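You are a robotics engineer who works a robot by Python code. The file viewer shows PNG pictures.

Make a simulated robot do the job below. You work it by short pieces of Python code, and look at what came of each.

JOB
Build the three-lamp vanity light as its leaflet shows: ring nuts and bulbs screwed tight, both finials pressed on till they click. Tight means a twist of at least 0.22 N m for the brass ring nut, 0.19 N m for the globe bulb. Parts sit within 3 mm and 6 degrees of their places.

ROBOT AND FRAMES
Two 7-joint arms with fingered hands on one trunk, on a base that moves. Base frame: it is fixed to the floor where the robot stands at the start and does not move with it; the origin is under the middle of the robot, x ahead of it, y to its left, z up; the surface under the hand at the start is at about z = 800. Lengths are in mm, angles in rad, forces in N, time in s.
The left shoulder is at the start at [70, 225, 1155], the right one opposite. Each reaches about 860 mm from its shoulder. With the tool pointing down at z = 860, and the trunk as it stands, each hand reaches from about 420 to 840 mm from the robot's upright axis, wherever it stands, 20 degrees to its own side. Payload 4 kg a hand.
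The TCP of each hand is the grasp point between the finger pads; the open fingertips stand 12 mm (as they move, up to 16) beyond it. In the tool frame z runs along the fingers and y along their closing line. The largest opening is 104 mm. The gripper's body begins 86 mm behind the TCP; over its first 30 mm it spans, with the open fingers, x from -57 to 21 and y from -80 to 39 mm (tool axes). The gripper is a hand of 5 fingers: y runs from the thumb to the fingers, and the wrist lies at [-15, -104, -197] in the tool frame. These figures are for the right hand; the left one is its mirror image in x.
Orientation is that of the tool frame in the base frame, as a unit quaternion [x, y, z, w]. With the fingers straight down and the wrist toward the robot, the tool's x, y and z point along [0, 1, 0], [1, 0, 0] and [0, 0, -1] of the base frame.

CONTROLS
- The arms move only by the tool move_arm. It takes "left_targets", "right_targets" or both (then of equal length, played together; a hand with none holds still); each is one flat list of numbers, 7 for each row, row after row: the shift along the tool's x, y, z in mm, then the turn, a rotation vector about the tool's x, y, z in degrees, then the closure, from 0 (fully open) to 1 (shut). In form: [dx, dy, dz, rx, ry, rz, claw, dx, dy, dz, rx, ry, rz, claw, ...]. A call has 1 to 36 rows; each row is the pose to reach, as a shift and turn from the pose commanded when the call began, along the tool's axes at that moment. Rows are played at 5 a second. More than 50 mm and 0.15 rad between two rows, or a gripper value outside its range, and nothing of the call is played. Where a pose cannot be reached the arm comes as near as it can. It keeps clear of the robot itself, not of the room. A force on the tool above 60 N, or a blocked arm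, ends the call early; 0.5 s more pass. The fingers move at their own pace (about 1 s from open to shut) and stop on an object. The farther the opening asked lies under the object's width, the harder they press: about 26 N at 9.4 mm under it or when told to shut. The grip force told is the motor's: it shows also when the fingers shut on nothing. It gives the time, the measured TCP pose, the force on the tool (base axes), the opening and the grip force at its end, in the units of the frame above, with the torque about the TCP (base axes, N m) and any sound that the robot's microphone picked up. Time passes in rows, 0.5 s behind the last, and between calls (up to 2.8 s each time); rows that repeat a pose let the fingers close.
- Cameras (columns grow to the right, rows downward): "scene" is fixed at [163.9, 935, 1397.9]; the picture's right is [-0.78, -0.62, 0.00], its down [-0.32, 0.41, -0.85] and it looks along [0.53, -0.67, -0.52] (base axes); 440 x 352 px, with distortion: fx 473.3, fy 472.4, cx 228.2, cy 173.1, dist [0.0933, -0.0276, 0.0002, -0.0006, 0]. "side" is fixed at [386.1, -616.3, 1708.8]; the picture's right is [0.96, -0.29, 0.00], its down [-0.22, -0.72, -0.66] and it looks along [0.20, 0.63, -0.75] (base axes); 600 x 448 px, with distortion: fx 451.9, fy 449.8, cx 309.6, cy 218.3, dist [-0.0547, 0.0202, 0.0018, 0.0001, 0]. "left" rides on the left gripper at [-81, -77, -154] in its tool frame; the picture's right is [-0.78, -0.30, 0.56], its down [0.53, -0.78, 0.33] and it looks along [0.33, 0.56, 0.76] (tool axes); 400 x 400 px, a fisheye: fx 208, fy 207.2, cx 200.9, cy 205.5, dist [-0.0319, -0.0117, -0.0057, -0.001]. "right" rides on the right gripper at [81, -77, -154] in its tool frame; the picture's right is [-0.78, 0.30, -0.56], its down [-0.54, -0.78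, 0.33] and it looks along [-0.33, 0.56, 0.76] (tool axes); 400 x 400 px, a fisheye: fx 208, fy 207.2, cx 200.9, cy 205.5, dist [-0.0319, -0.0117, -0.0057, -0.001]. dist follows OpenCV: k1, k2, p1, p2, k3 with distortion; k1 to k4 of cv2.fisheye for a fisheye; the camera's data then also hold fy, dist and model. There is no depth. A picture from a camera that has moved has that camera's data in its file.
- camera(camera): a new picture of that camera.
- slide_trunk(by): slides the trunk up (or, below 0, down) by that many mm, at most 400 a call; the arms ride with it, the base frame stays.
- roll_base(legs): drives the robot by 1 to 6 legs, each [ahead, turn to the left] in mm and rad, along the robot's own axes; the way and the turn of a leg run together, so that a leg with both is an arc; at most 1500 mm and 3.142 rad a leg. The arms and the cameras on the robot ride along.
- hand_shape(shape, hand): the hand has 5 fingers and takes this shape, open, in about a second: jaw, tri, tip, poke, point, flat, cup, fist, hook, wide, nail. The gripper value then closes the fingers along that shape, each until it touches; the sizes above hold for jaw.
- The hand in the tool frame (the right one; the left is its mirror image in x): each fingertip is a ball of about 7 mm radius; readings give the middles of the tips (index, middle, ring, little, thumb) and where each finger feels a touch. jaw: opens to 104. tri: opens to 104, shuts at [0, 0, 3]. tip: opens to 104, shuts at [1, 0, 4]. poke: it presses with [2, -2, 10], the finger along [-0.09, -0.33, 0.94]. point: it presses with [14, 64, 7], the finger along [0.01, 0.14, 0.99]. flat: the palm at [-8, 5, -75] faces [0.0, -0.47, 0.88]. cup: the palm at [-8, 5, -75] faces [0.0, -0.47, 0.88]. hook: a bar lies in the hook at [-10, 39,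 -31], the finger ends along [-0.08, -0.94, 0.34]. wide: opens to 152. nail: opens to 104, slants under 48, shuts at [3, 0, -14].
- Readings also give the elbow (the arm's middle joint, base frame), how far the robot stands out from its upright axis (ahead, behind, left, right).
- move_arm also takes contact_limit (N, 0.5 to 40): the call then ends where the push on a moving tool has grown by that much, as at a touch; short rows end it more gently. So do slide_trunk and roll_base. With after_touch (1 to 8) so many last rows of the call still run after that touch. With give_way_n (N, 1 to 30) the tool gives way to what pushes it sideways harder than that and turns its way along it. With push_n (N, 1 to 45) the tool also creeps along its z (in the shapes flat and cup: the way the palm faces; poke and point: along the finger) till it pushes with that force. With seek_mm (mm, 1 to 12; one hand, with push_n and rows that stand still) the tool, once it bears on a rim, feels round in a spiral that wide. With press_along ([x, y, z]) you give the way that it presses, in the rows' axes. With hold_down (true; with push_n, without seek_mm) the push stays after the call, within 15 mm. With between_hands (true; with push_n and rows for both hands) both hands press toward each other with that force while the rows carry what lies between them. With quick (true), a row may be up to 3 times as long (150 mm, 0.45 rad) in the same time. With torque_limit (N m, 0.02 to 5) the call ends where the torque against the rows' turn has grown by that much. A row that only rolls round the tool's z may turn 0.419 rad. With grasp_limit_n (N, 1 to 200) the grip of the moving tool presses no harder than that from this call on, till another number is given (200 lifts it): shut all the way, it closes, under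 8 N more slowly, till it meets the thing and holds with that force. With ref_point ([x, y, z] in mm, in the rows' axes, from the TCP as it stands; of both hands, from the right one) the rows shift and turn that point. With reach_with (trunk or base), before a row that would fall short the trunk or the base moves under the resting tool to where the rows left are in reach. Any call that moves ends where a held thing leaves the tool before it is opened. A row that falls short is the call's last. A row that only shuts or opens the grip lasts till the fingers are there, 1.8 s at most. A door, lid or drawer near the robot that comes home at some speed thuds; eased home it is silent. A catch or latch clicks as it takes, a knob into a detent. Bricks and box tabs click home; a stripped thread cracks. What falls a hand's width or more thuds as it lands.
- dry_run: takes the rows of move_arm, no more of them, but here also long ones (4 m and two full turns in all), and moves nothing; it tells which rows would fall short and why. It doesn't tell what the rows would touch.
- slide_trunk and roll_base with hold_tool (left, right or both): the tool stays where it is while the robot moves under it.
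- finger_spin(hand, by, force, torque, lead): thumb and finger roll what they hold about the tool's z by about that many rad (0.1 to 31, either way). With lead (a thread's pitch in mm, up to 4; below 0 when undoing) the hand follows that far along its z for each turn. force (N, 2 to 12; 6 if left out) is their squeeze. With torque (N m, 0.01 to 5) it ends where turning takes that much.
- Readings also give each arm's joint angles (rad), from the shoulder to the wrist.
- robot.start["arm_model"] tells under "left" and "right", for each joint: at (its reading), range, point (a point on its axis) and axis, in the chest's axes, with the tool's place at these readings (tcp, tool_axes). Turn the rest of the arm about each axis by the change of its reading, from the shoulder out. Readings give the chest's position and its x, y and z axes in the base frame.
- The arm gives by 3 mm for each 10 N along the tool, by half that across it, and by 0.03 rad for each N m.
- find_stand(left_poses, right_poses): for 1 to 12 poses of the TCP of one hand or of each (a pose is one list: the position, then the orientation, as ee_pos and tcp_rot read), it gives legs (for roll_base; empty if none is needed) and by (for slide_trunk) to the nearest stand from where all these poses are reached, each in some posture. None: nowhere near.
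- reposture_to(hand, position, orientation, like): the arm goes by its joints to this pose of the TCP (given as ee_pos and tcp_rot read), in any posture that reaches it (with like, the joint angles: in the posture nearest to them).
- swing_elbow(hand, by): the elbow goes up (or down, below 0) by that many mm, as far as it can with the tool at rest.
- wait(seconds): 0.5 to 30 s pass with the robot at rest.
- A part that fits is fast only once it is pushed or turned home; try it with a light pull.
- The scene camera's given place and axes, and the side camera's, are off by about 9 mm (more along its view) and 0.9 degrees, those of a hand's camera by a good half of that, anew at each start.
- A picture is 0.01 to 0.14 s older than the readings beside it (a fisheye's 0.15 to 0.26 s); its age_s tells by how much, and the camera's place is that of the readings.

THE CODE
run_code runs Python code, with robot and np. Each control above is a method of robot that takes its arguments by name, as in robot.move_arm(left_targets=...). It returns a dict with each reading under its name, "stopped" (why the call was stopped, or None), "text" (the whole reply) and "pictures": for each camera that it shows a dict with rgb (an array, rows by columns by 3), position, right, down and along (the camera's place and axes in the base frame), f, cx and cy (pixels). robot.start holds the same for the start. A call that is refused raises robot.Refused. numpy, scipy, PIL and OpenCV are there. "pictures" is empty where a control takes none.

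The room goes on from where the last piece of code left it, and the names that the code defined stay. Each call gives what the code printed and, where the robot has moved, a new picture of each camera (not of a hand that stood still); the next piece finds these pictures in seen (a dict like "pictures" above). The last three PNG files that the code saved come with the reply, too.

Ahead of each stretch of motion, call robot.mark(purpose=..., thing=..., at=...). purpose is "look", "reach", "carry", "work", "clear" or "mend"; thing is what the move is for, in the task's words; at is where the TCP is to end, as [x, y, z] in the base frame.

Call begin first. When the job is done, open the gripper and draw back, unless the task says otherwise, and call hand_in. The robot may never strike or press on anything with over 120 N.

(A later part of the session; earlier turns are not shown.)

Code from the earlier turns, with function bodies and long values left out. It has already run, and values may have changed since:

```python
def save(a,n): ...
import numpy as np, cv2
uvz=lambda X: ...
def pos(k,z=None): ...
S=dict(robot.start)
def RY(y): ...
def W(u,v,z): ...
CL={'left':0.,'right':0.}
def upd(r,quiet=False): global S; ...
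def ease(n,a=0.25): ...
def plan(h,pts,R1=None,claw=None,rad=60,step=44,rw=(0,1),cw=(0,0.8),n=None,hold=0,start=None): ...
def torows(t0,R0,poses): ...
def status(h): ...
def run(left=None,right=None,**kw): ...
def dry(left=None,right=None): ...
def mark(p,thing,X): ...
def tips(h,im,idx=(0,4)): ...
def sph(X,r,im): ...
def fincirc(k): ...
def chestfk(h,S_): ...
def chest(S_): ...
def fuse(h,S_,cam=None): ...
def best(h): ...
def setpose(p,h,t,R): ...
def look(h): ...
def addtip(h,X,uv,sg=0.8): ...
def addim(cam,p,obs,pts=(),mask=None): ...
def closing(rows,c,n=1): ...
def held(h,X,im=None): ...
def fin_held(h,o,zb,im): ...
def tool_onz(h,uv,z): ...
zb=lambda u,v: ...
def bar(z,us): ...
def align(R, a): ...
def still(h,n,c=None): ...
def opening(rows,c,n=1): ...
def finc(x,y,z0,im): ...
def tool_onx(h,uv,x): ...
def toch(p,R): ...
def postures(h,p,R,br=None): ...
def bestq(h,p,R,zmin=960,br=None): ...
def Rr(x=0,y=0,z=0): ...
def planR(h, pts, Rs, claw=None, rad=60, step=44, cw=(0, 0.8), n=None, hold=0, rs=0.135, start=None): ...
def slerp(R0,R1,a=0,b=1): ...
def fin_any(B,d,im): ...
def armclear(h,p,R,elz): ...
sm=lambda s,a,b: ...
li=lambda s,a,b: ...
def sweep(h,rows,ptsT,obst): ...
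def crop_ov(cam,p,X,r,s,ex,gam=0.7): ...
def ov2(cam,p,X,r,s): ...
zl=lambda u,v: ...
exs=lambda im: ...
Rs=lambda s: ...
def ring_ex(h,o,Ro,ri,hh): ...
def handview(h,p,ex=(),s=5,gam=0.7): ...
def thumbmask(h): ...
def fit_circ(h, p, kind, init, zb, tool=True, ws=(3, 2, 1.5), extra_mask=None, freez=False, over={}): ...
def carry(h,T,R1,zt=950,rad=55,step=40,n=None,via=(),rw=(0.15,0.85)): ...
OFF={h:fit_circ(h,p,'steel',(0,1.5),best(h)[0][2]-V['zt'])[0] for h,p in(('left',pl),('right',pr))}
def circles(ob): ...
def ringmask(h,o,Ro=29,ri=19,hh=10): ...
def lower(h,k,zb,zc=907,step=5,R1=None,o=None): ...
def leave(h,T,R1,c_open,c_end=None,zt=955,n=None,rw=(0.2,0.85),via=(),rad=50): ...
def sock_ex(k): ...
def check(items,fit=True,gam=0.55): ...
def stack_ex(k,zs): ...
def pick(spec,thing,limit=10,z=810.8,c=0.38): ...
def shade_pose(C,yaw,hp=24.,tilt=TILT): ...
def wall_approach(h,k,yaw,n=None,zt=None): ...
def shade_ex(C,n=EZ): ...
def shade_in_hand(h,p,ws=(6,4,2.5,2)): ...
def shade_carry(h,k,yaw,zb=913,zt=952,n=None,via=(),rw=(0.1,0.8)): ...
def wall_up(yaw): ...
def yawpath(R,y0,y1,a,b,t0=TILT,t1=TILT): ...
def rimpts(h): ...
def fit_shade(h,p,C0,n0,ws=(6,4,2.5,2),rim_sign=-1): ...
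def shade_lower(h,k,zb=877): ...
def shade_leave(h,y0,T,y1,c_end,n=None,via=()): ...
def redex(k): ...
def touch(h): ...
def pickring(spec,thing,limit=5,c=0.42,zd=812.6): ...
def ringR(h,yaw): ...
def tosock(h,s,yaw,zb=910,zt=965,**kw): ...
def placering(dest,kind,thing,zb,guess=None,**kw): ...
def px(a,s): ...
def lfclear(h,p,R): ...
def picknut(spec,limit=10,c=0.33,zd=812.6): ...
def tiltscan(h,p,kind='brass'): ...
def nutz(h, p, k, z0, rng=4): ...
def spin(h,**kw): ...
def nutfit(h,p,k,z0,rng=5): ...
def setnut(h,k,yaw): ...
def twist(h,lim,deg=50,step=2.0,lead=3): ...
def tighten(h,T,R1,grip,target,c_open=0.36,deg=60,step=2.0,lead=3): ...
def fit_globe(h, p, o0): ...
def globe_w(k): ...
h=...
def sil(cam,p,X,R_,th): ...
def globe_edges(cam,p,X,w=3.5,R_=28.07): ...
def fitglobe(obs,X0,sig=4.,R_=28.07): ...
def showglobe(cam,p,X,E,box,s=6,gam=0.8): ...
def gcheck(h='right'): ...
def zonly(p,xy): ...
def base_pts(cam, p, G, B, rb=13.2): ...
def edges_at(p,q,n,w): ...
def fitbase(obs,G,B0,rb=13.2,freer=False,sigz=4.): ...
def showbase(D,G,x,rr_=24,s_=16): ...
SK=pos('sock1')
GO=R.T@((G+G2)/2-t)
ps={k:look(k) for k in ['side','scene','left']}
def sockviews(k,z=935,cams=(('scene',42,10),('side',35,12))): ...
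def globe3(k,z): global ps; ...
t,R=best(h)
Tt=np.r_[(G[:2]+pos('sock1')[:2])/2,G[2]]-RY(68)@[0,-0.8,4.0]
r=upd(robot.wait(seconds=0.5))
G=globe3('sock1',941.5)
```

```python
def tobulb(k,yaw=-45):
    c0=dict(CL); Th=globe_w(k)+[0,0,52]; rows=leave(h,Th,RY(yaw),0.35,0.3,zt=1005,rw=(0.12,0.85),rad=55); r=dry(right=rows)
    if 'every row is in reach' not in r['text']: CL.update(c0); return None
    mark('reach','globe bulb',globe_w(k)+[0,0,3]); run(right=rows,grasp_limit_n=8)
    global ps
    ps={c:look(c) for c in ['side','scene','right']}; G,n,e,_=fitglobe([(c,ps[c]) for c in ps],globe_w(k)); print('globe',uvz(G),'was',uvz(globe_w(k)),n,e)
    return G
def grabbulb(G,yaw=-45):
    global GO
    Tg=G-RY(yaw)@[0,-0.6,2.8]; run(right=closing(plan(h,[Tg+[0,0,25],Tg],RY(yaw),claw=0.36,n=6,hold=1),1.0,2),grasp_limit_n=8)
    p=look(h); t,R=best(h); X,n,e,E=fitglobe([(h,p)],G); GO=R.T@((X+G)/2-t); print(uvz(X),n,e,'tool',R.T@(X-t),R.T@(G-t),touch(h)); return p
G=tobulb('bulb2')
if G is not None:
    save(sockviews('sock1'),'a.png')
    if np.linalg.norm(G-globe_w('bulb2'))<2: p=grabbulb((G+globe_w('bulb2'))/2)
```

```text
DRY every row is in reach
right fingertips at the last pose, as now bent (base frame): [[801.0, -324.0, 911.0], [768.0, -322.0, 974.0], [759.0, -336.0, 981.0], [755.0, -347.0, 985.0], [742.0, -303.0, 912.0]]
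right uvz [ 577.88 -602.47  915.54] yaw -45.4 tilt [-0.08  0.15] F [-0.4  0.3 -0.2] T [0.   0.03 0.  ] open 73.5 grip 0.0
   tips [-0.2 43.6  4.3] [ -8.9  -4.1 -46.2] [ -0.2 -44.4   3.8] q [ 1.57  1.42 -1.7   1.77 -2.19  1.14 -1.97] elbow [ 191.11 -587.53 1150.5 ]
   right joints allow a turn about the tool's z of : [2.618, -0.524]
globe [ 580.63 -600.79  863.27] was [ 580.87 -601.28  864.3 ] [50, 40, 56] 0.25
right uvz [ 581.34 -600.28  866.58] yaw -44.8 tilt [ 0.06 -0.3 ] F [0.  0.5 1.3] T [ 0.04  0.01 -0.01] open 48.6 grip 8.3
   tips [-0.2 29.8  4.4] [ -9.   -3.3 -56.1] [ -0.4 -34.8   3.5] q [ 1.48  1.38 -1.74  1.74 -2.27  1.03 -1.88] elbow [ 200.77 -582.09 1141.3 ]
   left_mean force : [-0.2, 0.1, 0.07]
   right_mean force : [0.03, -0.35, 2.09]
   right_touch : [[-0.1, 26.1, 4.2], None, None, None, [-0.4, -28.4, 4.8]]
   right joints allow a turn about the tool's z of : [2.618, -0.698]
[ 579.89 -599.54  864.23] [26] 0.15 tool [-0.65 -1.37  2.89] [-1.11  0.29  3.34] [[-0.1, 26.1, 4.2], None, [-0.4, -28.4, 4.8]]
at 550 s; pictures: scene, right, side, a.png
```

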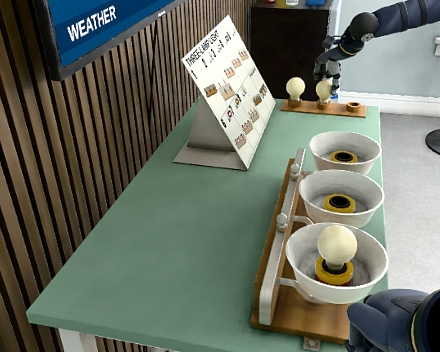

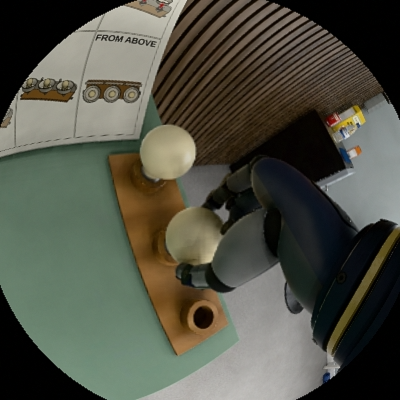

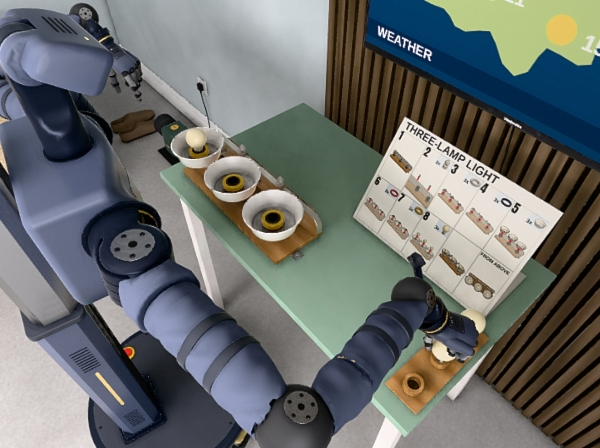

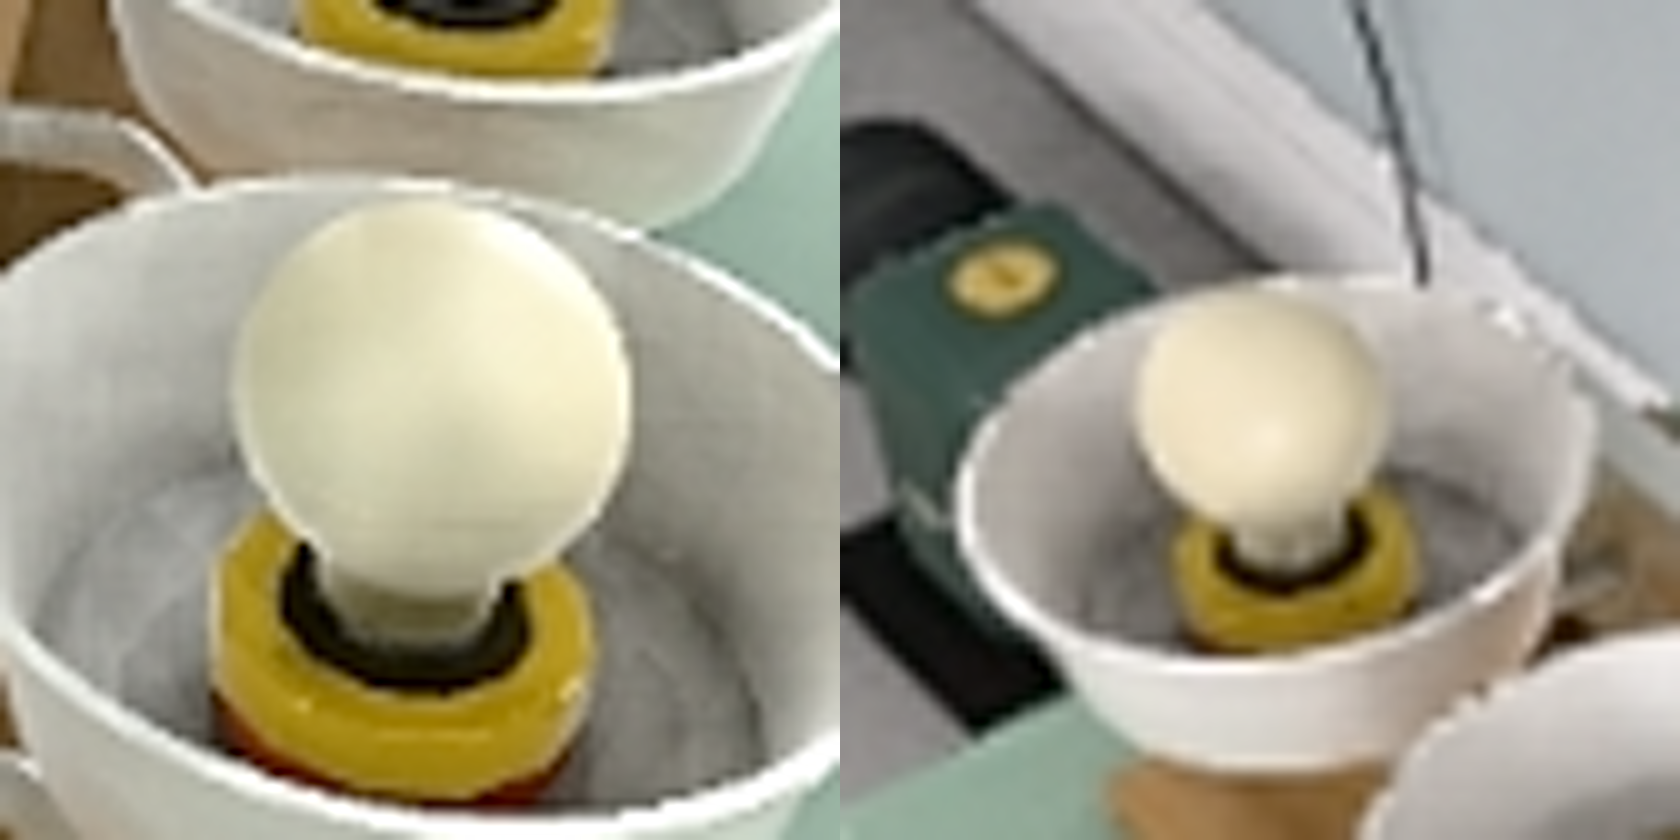

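```python
def bulbto(k,y1):
    global GO,ps,SK
    GO=GO+[0,0,0.6]; t,R=best(h); T=pos(k,975)-RY(y1)@GO
    rows=plan(h,[np.r_[t[:2],1015],np.r_[T[:2],1015],T],RY(y1),rad=70,step=46,rw=(0.16,0.92))
    ex=torows(t,R,[(pos(k,945),RY(y1),1),(pos(k,945),RY(y1-12),1),(pos(k,945),RY(y1-24),1)])
    r=dry(right=np.vstack([rows,ex]))
    if 'every row is in reach' not in r['text']: return False
    mark('carry','globe bulb',pos(k,956)); run(right=rows); t,R=best(h); SK=pos(k)
    ps={c:look(c) for c in ['side','scene','right']}; G=t+R@GO
    G2,n,e,_=fitglobe([(c,ps[c]) for c in ps],G); print('globe',uvz(G),uvz(G2),n,e,touch(h))
    x,nb,eb,D=fitbase([(c,ps[c]) for c in ps],G2,G2-[0,0,55.8],rb=13.05,sigz=0.7); print('base',uvz(x[:3]),nb,eb,'socket',uvz(SK))
    save(showbase(D,G2,x,20,14),'b.png')
    if np.linalg.norm((x[:3]-G2)[:2])>1.8 or eb>0.35 or np.linalg.norm(G2-G)>3: return False
    OFF[h]=R.T@(x[:3]-t); GO=R.T@(G2-t)
    run(right=lower(h,k,892,zc=909,step=3.5),contact_limit=3); t,R=best(h); print('base',uvz(t+R@OFF[h]),touch(h))
    G=globe3(k,(t+R@GO)[2]); save(sockviews(k),'a.png'); return G
G=bulbto('sock2',42)
```

```text
DRY every row is in reach
right fingertips at the last pose, as now bent (base frame): [[470.0, 271.0, 942.0], [450.0, 242.0, 1001.0], [459.0, 228.0, 1008.0], [466.0, 220.0, 1013.0], [421.0, 228.0, 943.0]]
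right uvz [510.23  49.11 979.59] yaw 42.3 tilt [ 0.09 -0.05] F [-0.2 -0.5 -0.4] T [0.   0.03 0.  ] open 48.2 grip 8.1
   tips [-0.2 29.8  4.4] [ -8.5  -2.6 -57.7] [  0.  -34.    3.4] q [ 1.7   0.18 -1.6   2.09 -2.06  1.2  -1.98] elbow [ 481.94 -341.29 1194.8 ]
   right_touch : [[0.2, 26.2, 4.0], None, None, None, [0.1, -29.4, 5.0]]
   right joints allow a turn about the tool's z of : [1.92, -0.524]
globe [510.43  48.09 975.88] [509.41  48.28 975.99] [22, 31, 28] 0.26 [[0.2, 26.2, 4.0], None, [0.1, -29.4, 5.0]]
base [510.44  49.27 920.59] [17, 16, 9] 0.21 socket [510.91  49.01 904.98]
STOPPED: stopped in row 6 (right hand): the force on the tool changed by as much as was asked; the commanded pose now lies on the row's line, as far along as the tool got
right uvz [512.16  48.86 955.44] yaw 42.2 tilt [ 0.03 -0.14] F [-0.1  1.1  1.1] T [-0.06  0.04 -0.03] open 48.3 grip 7.6
   tips [-0.8 31.1  3.6] [ -8.5  -2.6 -57.7] [  0.2 -32.9   3.3] q [ 1.65  0.18 -1.65  2.09 -2.12  1.18 -1.97] elbow [ 482.88 -341.38 1179.7 ]
   right_touch : [[0.4, 27.2, 5.5], None, None, None, [-0.3, -28.3, 5.1]]
   right joints allow a turn about the tool's z of : [1.92, -0.524]
   stopped in row 6 (right hand) : the force on the tool changed by as much as was asked; the commanded pose now lies on the row's line, as far along as the tool got
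base [512.31  48.93 896.44] [[0.4, 27.2, 5.5], None, [-0.3, -28.3, 5.1]]
globe [511.2   49.14 952.02] socket [510.91  49.01] [27, 31, 28] 0.26 tool [-0.19 -0.21  4.22]
at 557 s; pictures: scene, right, side, b.png, a.png
```

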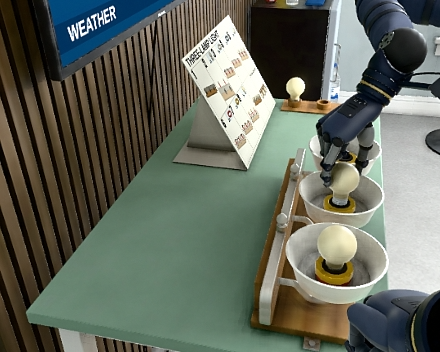

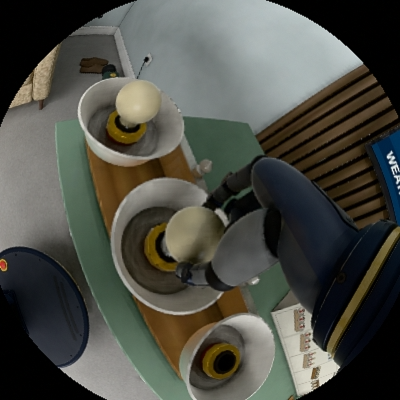

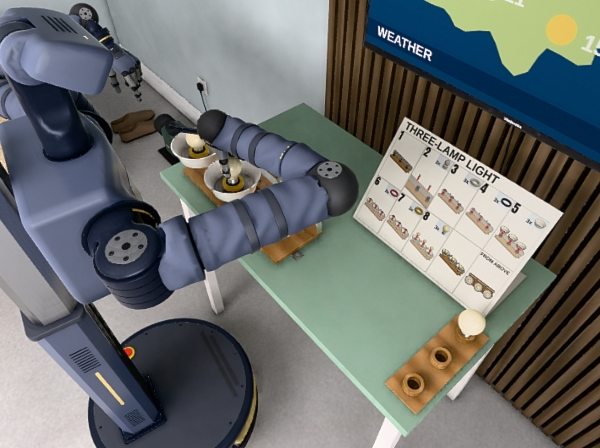

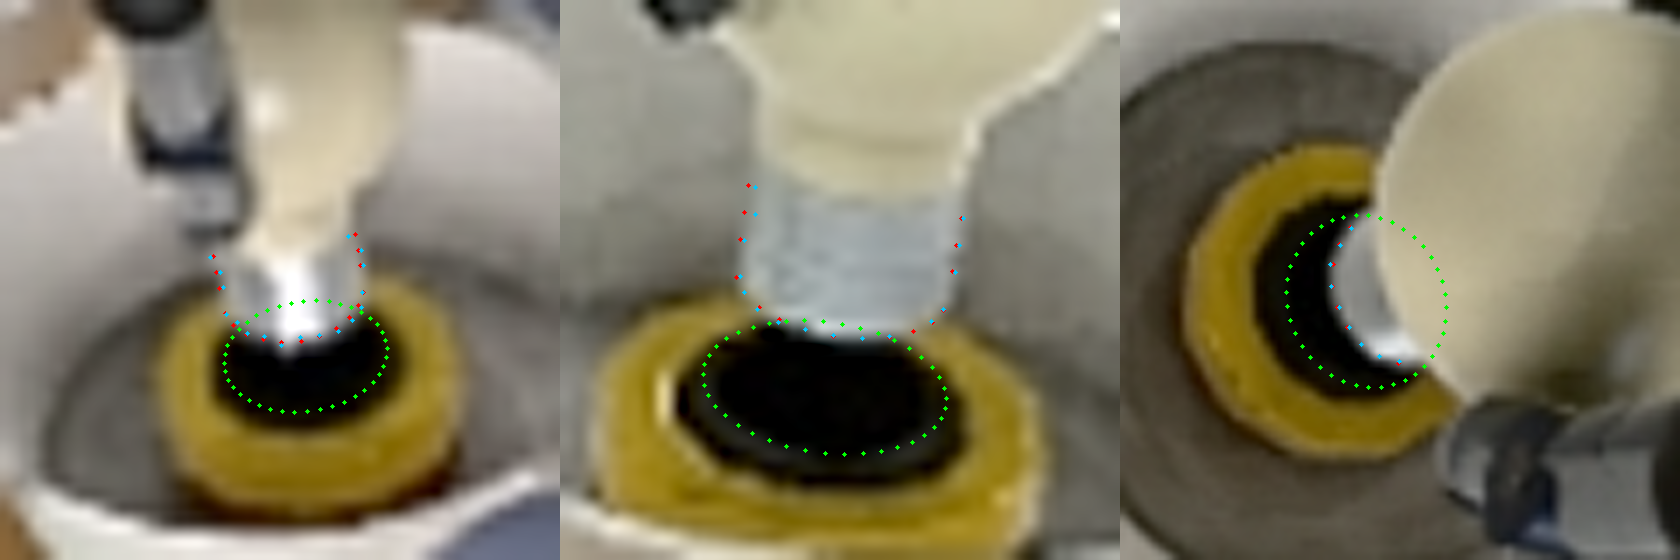

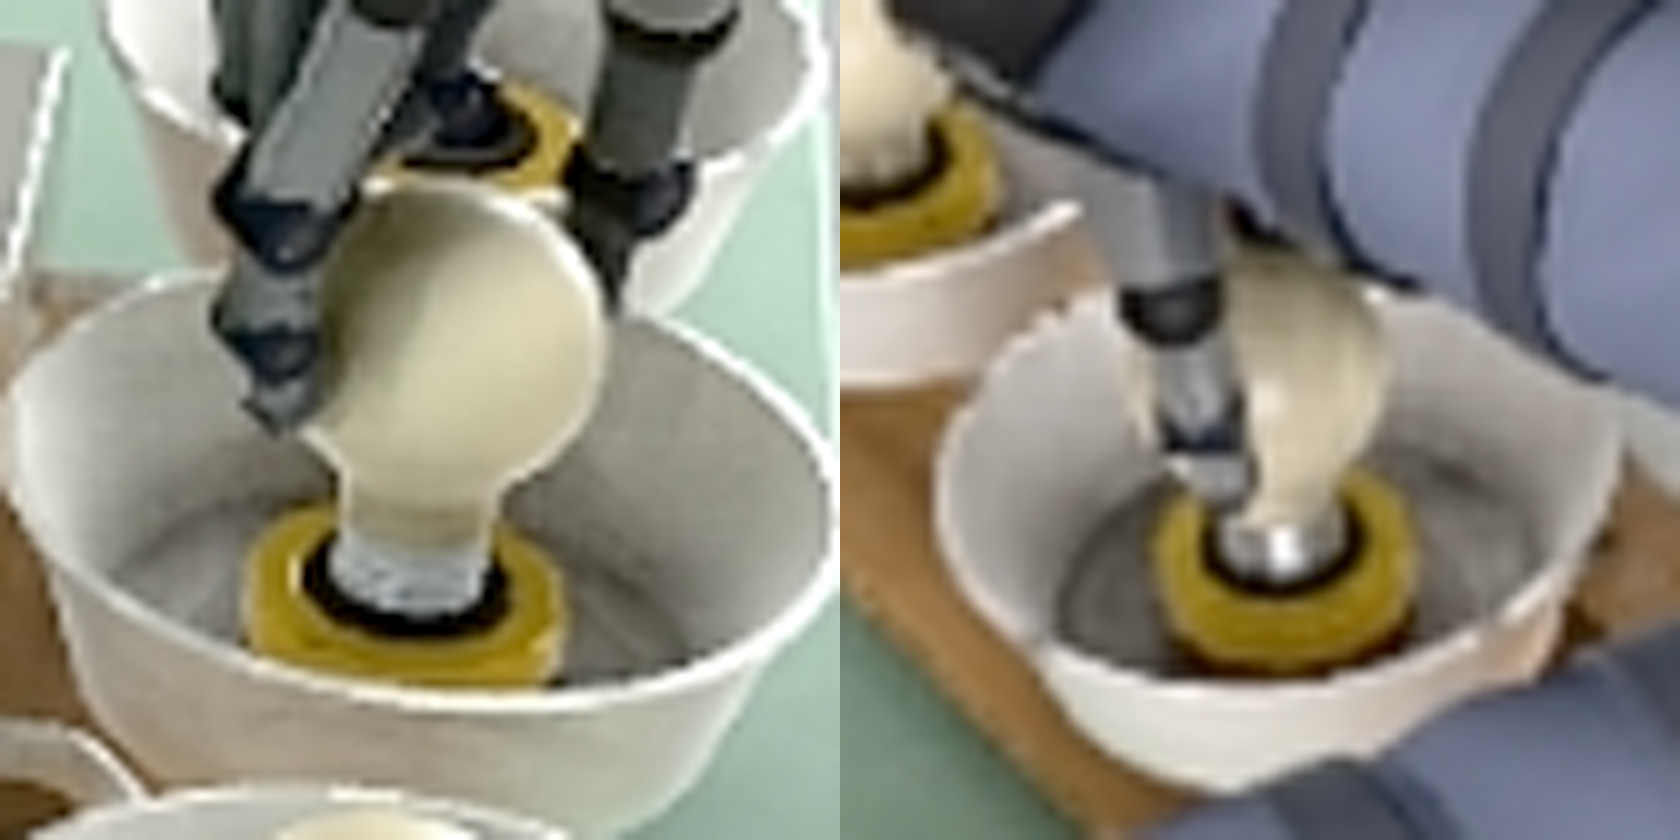

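```python
def screwbulb(k,yaw):
    mark('work','globe bulb',pos(k,946))
    r=spin(h,by=17,force=6,torque=0.11,lead=4); t,R=best(h); G=globe3(k,t[2]-5)
    if G[2]<942.8 and 'twist' in (r.get('stopped') or ''):
        Tt=np.r_[(G[:2]+pos(k)[:2])/2,G[2]]-RY(yaw)@[0,-0.8,4.0]
        r=tighten(h,Tt,RY(yaw),15,0.28,c_open=0.42,deg=24,step=1.5,lead=4)
        r=upd(robot.wait(seconds=0.5)); print(r['right_wrist_torque'],r['right_mean force']); G=globe3(k,941.5)
    save(sockviews(k),'a.png')
screwbulb('sock2',42)
```

```text
STOPPED: the twist at the wrist rose to the torque asked for
clock 602.7
right uvz [511.07  47.48 946.84] yaw 42.2 tilt [ 0.03 -0.12] F [ 0.  -0.3  0.5] T [ 0.02 -0.01 -0.03] open 59.3 grip 0.1
   tips [-1.1 36.2  4. ] [ -8.9  -3.  -51.3] [  0.8 -38.2   3.1] q [ 1.64  0.18 -1.66  2.09 -2.15  1.17 -1.96] elbow [ 483.87 -337.22 1174.6 ]
   fingers rolled : 13.788
   strokes : 23
globe [511.02  49.16 941.36] socket [510.91  49.01] [24, 34, 43] 0.24 tool [0.9  0.41 5.92]
right uvz [511.44  50.04 945.2 ] yaw 41.7 tilt [0.   0.41] F [0.  0.9 0.5] T [0.02 0.02 0.  ] open 47.8 grip 14.8
   tips [-0.7 29.9  3.7] [ -8.7  -3.5 -53.7] [  0.  -32.5   4.1] q [ 1.63  0.18 -1.66  2.09 -2.16  1.17 -1.95] elbow [ 484.29 -337.74 1171.1 ]
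   left_mean force : [-0.03, 0.15, 0.06]
   right_mean force : [0.67, 0.77, 0.8]
   right_touch : [[0.0, 26.6, 4.9], None, None, None, [-1.9, -28.8, 4.3]]
   right joints allow a turn about the tool's z of : [1.92, -0.698]
[[0.0, 26.6, 4.9], None, [-1.9, -28.8, 4.3]]
STOPPED: stopped in row 7 (right hand): the torque grew by the amount asked; the commanded pose is now the measured one
right uvz [511.93  49.48 945.39] yaw 33.7 tilt [0.04 0.45] F [-0.6  0.3  0.6] T [0.01 0.02 0.23] open 47.4 grip 14.4
   tips [ 0.9 30.3  4.1] [ -8.9  -2.8 -58.9] [ -1.2 -32.9   2.5] q [ 1.63  0.14 -1.66  2.09 -2.2   1.27 -1.79] elbow [ 487.22 -324.81 1172.1 ]
   right_touch : [[1.3, 26.3, 5.1], None, None, None, [-1.2, -28.5, 4.0]]
   right joints allow a turn about the tool's z of : [1.745, -0.698]
   stopped in row 7 (right hand) : the torque grew by the amount asked; the commanded pose is now the measured one
[[1.3, 26.3, 5.1], None, [-1.2, -28.5, 4.0]]
[-0.03, 0.01, 0.3] [0.27, -0.74, 0.72]
globe [511.04  49.36 941.22] socket [510.91  49.01] [23, 43, 30] 0.23 tool [-0.39 -0.79  5.03]
at 608 s; pictures: scene, right, side, a.png
```

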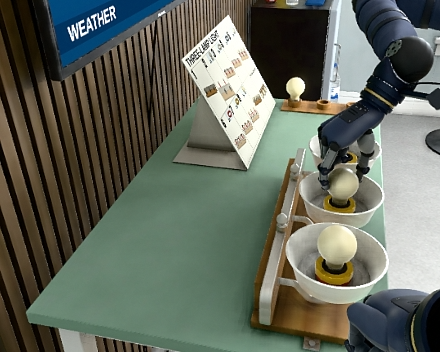

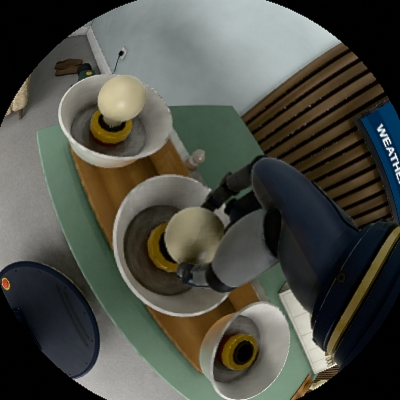

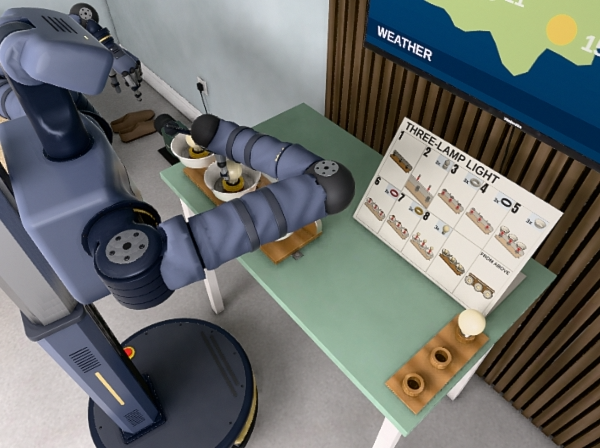

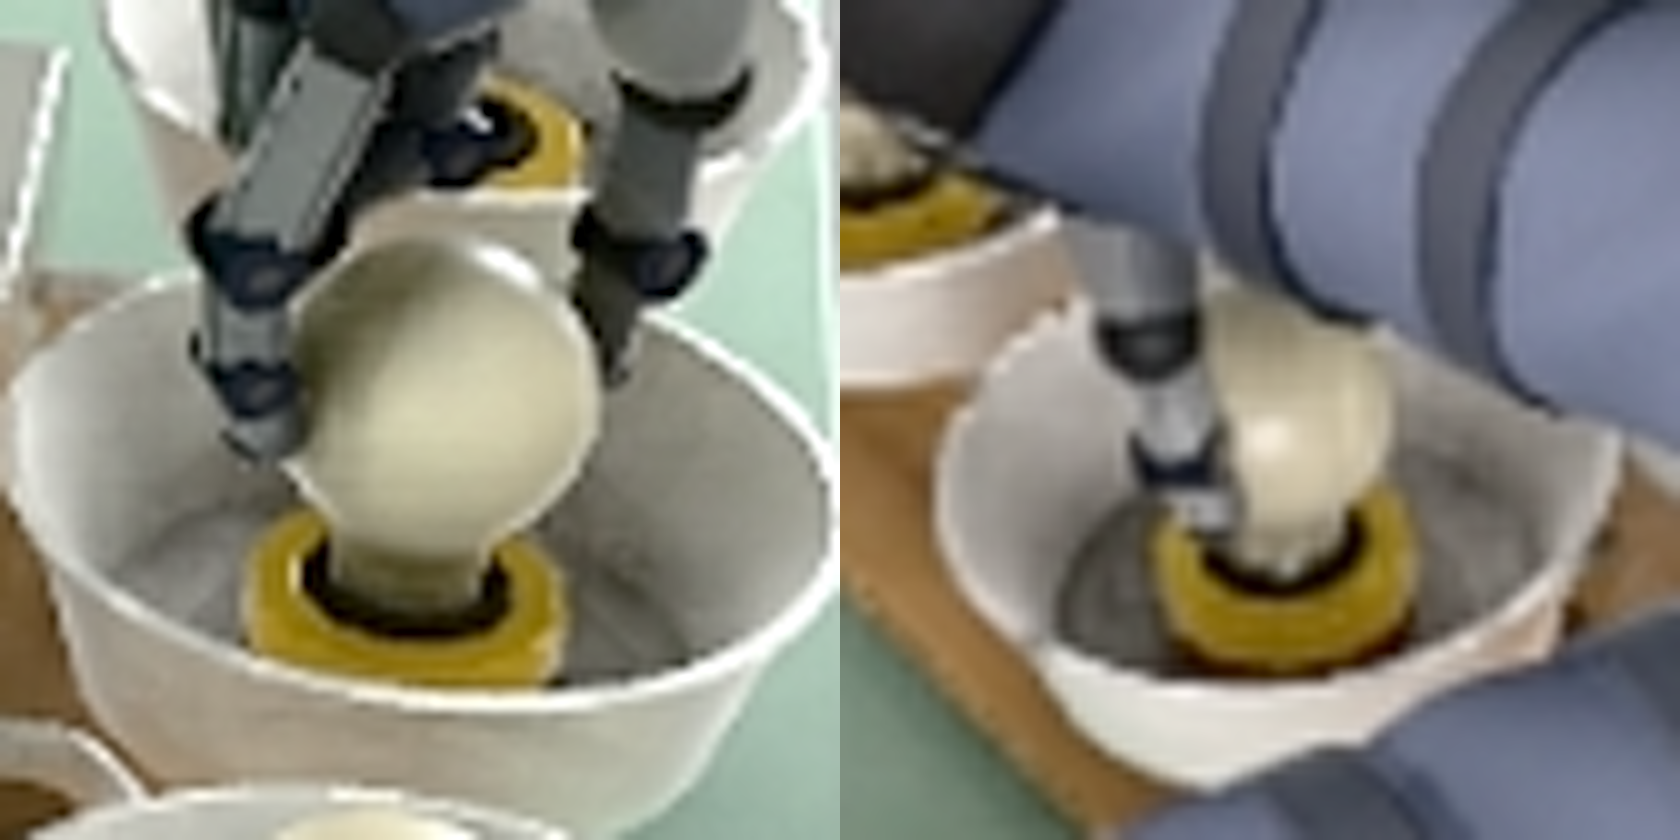

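```python
cl=[lfclear('right',pos('bulb1',z),RY(-45)) for z in(866,916,1005)]; print(cl)
print([lfclear('right',W(669-(669-511)*f,-601+(49+601)*f,1005),RY(-45+79*np.clip((f-0.05)/0.9,0,1))) for f in(0.1,0.3,0.5)])
if min(min(c.values()) for c in cl)>30:
    G=tobulb('bulb1')
    if G is not None and np.linalg.norm(G-globe_w('bulb1'))<2.5: p=grabbulb((G+globe_w('bulb1'))/2)
```

```text
[{'cam': 157, 'pip': 67, 'tip': 57, 'mcp': 98, 'lit': 128, 'wrist': 254, 'thumb': 128}, {'cam': 182, 'pip': 90, 'tip': 80, 'mcp': 123, 'lit': 150, 'wrist': 279, 'thumb': 153}, {'cam': 226, 'pip': 131, 'tip': 122, 'mcp': 166, 'lit': 191, 'wrist': 323, 'thumb': 197}]
[{'cam': 247, 'pip': 140, 'tip': 133, 'mcp': 179, 'lit': 195, 'wrist': 340, 'thumb': 213}, {'cam': 303, 'pip': 163, 'tip': 156, 'mcp': 205, 'lit': 209, 'wrist': 379, 'thumb': 248}, {'cam': 357, 'pip': 190, 'tip': 184, 'mcp': 234, 'lit': 223, 'wrist': 409, 'thumb': 279}]
DRY every row is in reach
right fingertips at the last pose, as now bent (base frame): [[880.0, -292.0, 911.0], [846.0, -288.0, 974.0], [838.0, -303.0, 980.0], [833.0, -313.0, 985.0], [821.0, -269.0, 912.0]]
right uvz [ 663.32 -603.91  914.23] yaw -45.2 tilt [0.08 0.12] F [-0.2 -0.3 -0.3] T [ 0.03 -0.06 -0.01] open 71.3 grip 0.1
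   tips [-0.2 42.8  4.2] [ -8.9  -4.1 -47. ] [ -0.1 -43.1   3.4] q [ 1.53  1.16 -1.65  1.45 -2.15  1.11 -2.03] elbow [ 271.76 -567.79 1150.8 ]
   right joints allow a turn about the tool's z of : [1.745, -0.524]
globe [ 668.57 -601.05  863.4 ] was [ 668.94 -601.27  864.3 ] [55, 44, 55] 0.24
right uvz [ 669.96 -601.79  867.63] yaw -45.2 tilt [0.09 0.08] F [-0.1 -0.2  0.8] T [ 0.03  0.   -0.02] open 47.7 grip 8.0
   tips [ 0.1 30.8  3.9] [ -9.4  -4.1 -53.6] [  0.4 -34.4   2.9] q [ 1.46  1.12 -1.7   1.4  -2.19  1.01 -1.96] elbow [ 284.88 -560.72 1137.1 ]
   left_mean force : [0.07, -0.15, -0.12]
   right_mean force : [-0.12, -0.06, 0.84]
   right_touch : [[0.5, 25.3, 6.8], None, None, None, [-0.1, -29.1, 5.2]]
   right joints allow a turn about the tool's z of : [1.571, -0.524]
[ 668.55 -600.68  864.39] [27] 0.22 tool [-0.52 -1.47  3.36] [-0.71 -0.99  3.91] [[0.5, 25.3, 6.8], None, [-0.1, -29.1, 5.2]]
at 617 s; pictures: scene, right, side
```

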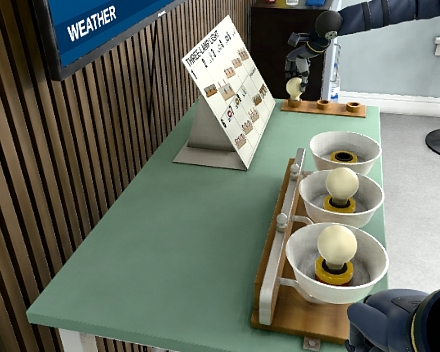

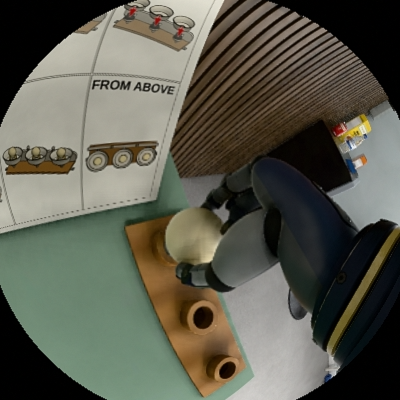

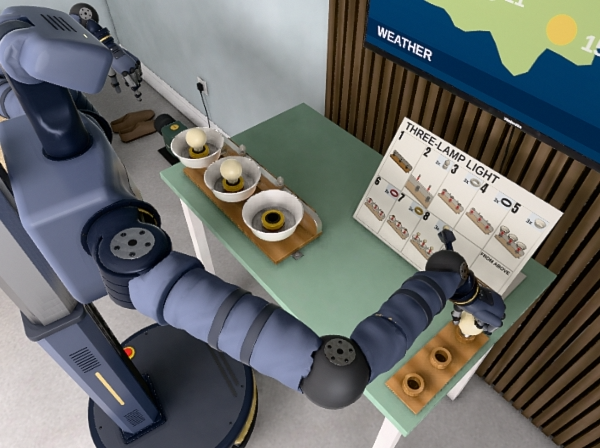

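```python
z0=zonly(p,GO[:2]); t,R=best(h); mark('carry','globe bulb',pos('sock3',956))
run(right=plan(h,[t+[0,0,14]],n=3,hold=3)); p,X,E=gcheck(); z1=zonly(p,GO[:2]); print(z0,z1)
tc=touch(h)
if z1-z0<0.7 and max(tc[0][2],tc[2][2])<6.3 and S[h+'_opening']>46.5: G=bulbto('sock3',34)
```

```text
right uvz [ 669.   -601.57  881.32] yaw -45.2 tilt [0.12 0.13] F [-0.2 -0.4 -0.9] T [ 0.01 -0.04  0.  ] open 47.4 grip 7.7
   tips [-0.4 29.6  3.5] [ -8.6  -2.6 -58.5] [  0.4 -34.4   2.9] q [ 1.48  1.13 -1.69  1.41 -2.17  1.03 -1.98] elbow [ 281.67 -567.17 1140.4 ]
   left_mean force : [0.18, 0.18, -0.19]
   right_mean force : [-0.05, 0.06, -0.16]
   right_touch : [[-0.5, 26.7, 6.0], None, None, None, [-0.2, -29.7, 5.6]]
   right joints allow a turn about the tool's z of : [1.571, -0.524]
globe [ 667.83 -601.48  876.41] [26] 0.23 tool [-1.18 -0.61  5.32] [[-0.5, 26.7, 6.0], None, [-0.2, -29.7, 5.6]]
3.76 3.92
DRY every row is in reach
right fingertips at the last pose, as now bent (base frame): [[543.0, 116.0, 939.0], [520.0, 90.0, 1002.0], [528.0, 76.0, 1009.0], [533.0, 65.0, 1014.0], [489.0, 80.0, 941.0]]
right uvz [ 514.69 -118.48  976.31] yaw 33.9 tilt [-0.12 -0.13] F [ 0.8  1.2 -1.3] T [-0.03 -0.04  0.02] open 47.4 grip 7.5
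   tips [-0.4 29.6  3.5] [ -8.6  -2.6 -58.5] [  1.3 -34.3   2.2] q [ 1.66  0.74 -1.59  2.37 -2.03  1.17 -2.13] elbow [ 390.59 -495.88 1178.2 ]
   right_touch : [[0.9, 26.4, 6.4], None, None, None, [1.2, -28.5, 4.9]]
   right joints allow a turn about the tool's z of : [5.76, -0.524]
globe [ 514.01 -119.69  972.07] [ 513.93 -119.24  972.2 ] [1, 35, 27] 0.25 [[0.9, 26.4, 6.4], None, [1.2, -28.5, 4.9]]
base [ 513.28 -119.05  916.48] [16, 17, 9] 0.21 socket [ 510.96 -120.99  903.69]
STOPPED: stopped in row 6 (right hand): the force on the tool changed by as much as was asked; the commanded pose now lies on the row's line, as far along as the tool got
right uvz [ 512.74 -121.4   956.43] yaw 33.8 tilt [-0.05 -0.15] F [0.3 0.9 1.3] T [-0.03  0.03 -0.01] open 47.7 grip 7.9
   tips [-0.4 29.6  3.5] [ -8.6  -2.6 -58.5] [  1.1 -32.8   3.2] q [ 1.61  0.75 -1.62  2.38 -2.11  1.15 -2.12] elbow [ 391.32 -497.19 1168.7 ]
   right_touch : [[0.3, 26.0, 5.3], None, None, None, [-0.4, -29.3, 5.0]]
   right joints allow a turn about the tool's z of : [5.585, -0.524]
   stopped in row 6 (right hand) : the force on the tool changed by as much as was asked; the commanded pose now lies on the row's line, as far along as the tool got
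base [ 511.4  -121.98  896.6 ] [[0.3, 26.0, 5.3], None, [-0.4, -29.3, 5.0]]
globe [ 511.89 -121.56  951.62] socket [ 510.96 -120.99] [0, 41, 25] 0.28 tool [-0.17 -0.75  5.63]
at 625 s; pictures: scene, right, side, b.png, a.png
```

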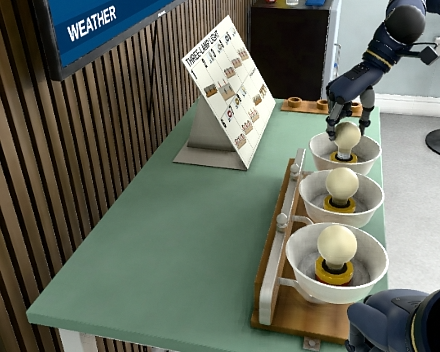

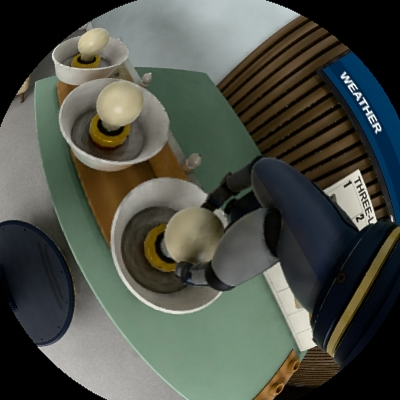

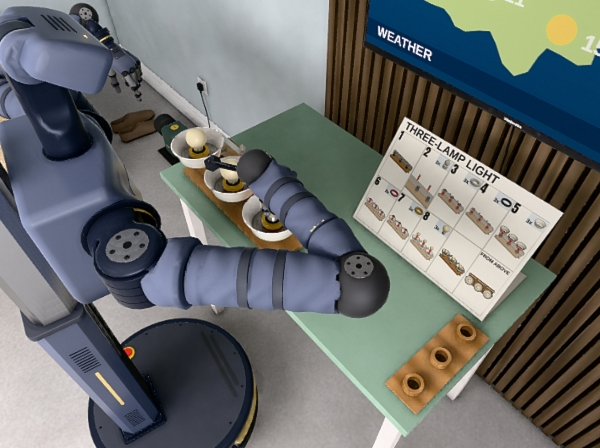

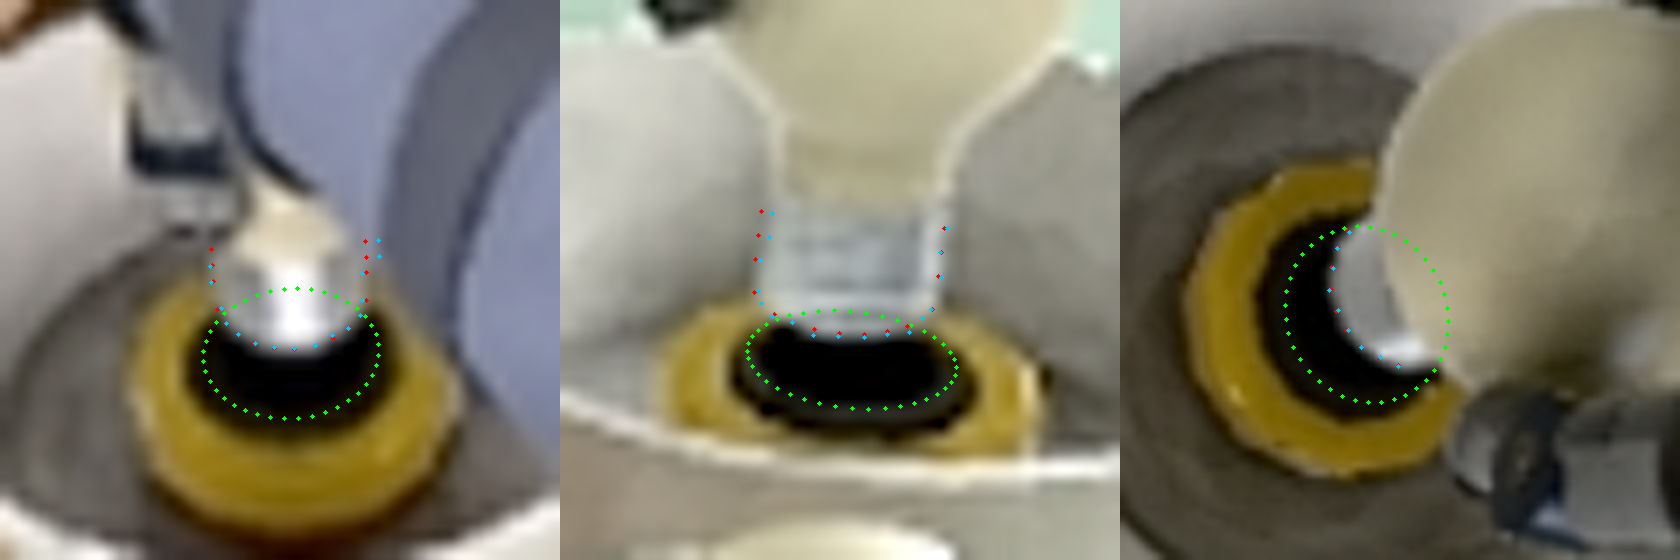

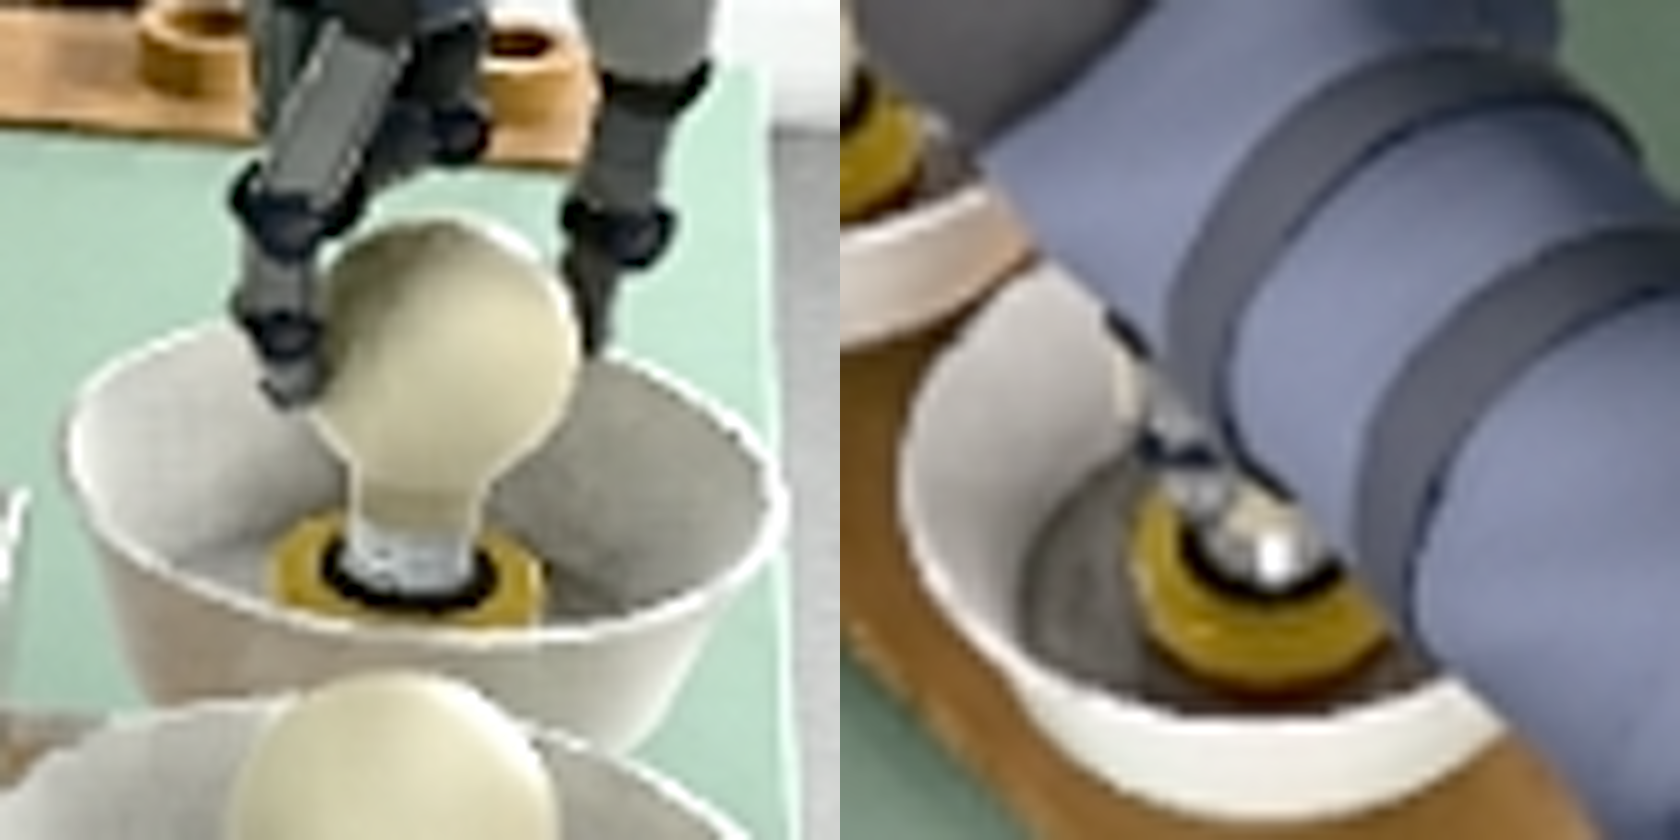

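```python
screwbulb('sock3',34)
```

```text
STOPPED: the twist at the wrist rose to the torque asked for
clock 670.6
right uvz [ 511.65 -121.26  947.39] yaw 33.9 tilt [-0.08 -0.13] F [ 0.2 -0.2 -0.3] T [0.   0.02 0.01] open 58.9 grip 0.0
   tips [-1.9 35.1  4. ] [ -9.2  -3.1 -51.7] [  2.1 -37.9   2.7] q [ 1.59  0.75 -1.64  2.38 -2.14  1.15 -2.11] elbow [ 388.1  -498.27 1158.1 ]
   fingers rolled : 13.823
   strokes : 23
globe [ 511.22 -120.72  941.43] socket [ 510.96 -120.99] [0, 41, 40] 0.23 tool [ 0.32 -0.13  7.29]
right uvz [ 512.23 -120.45  944.94] yaw 33.9 tilt [-0.06 -0.1 ] F [-0.9  1.2 -0.2] T [0.04 0.01 0.02] open 47.2 grip 14.6
   tips [-0.9 30.5  4.2] [ -9.2  -4.9 -54.5] [ -0.5 -33.1   2.5] q [ 1.58  0.75 -1.64  2.38 -2.15  1.15 -2.11] elbow [ 389.1  -499.48 1160.7 ]
   left_mean force : [-0.04, 0.27, 0.28]
   right_mean force : [0.04, 0.81, 1.0]
   right_touch : [[-0.9, 26.3, 4.1], None, None, None, [0.3, -28.0, 5.2]]
   right joints allow a turn about the tool's z of : [5.585, -0.524]
[[-0.9, 26.3, 4.1], None, [0.3, -28.0, 5.2]]
STOPPED: stopped in row 8 (right hand): the torque grew by the amount asked; the commanded pose is now the measured one
right uvz [ 512.5  -121.84  945.64] yaw 24.1 tilt [ 0.18 -0.01] F [ 0.4 -0.8  0.7] T [-0.01  0.02  0.28] open 46.5 grip 14.5
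   tips [ 0.3 29.5  4.3] [ -9.3  -2.8 -58.2] [ -0.5 -33.1   2.5] q [ 1.57  0.7  -1.63  2.4  -2.22  1.28 -1.9 ] elbow [ 400.17 -487.67 1154.4 ]
   right_touch : [[1.5, 25.9, 5.1], None, None, None, [0.0, -28.3, 5.1]]
   right joints allow a turn about the tool's z of : [5.411, -0.698]
   stopped in row 8 (right hand) : the torque grew by the amount asked; the commanded pose is now the measured one
[[1.5, 25.9, 5.1], None, [0.0, -28.3, 5.1]]
[0.0, -0.02, 0.25] [1.03, -0.53, 0.56]
globe [ 511.14 -122.04  940.88] socket [ 510.96 -120.99] [1, 42, 31] 0.24 tool [ 0.05 -1.13  5.42]
at 677 s; pictures: scene, right, side, a.png
```

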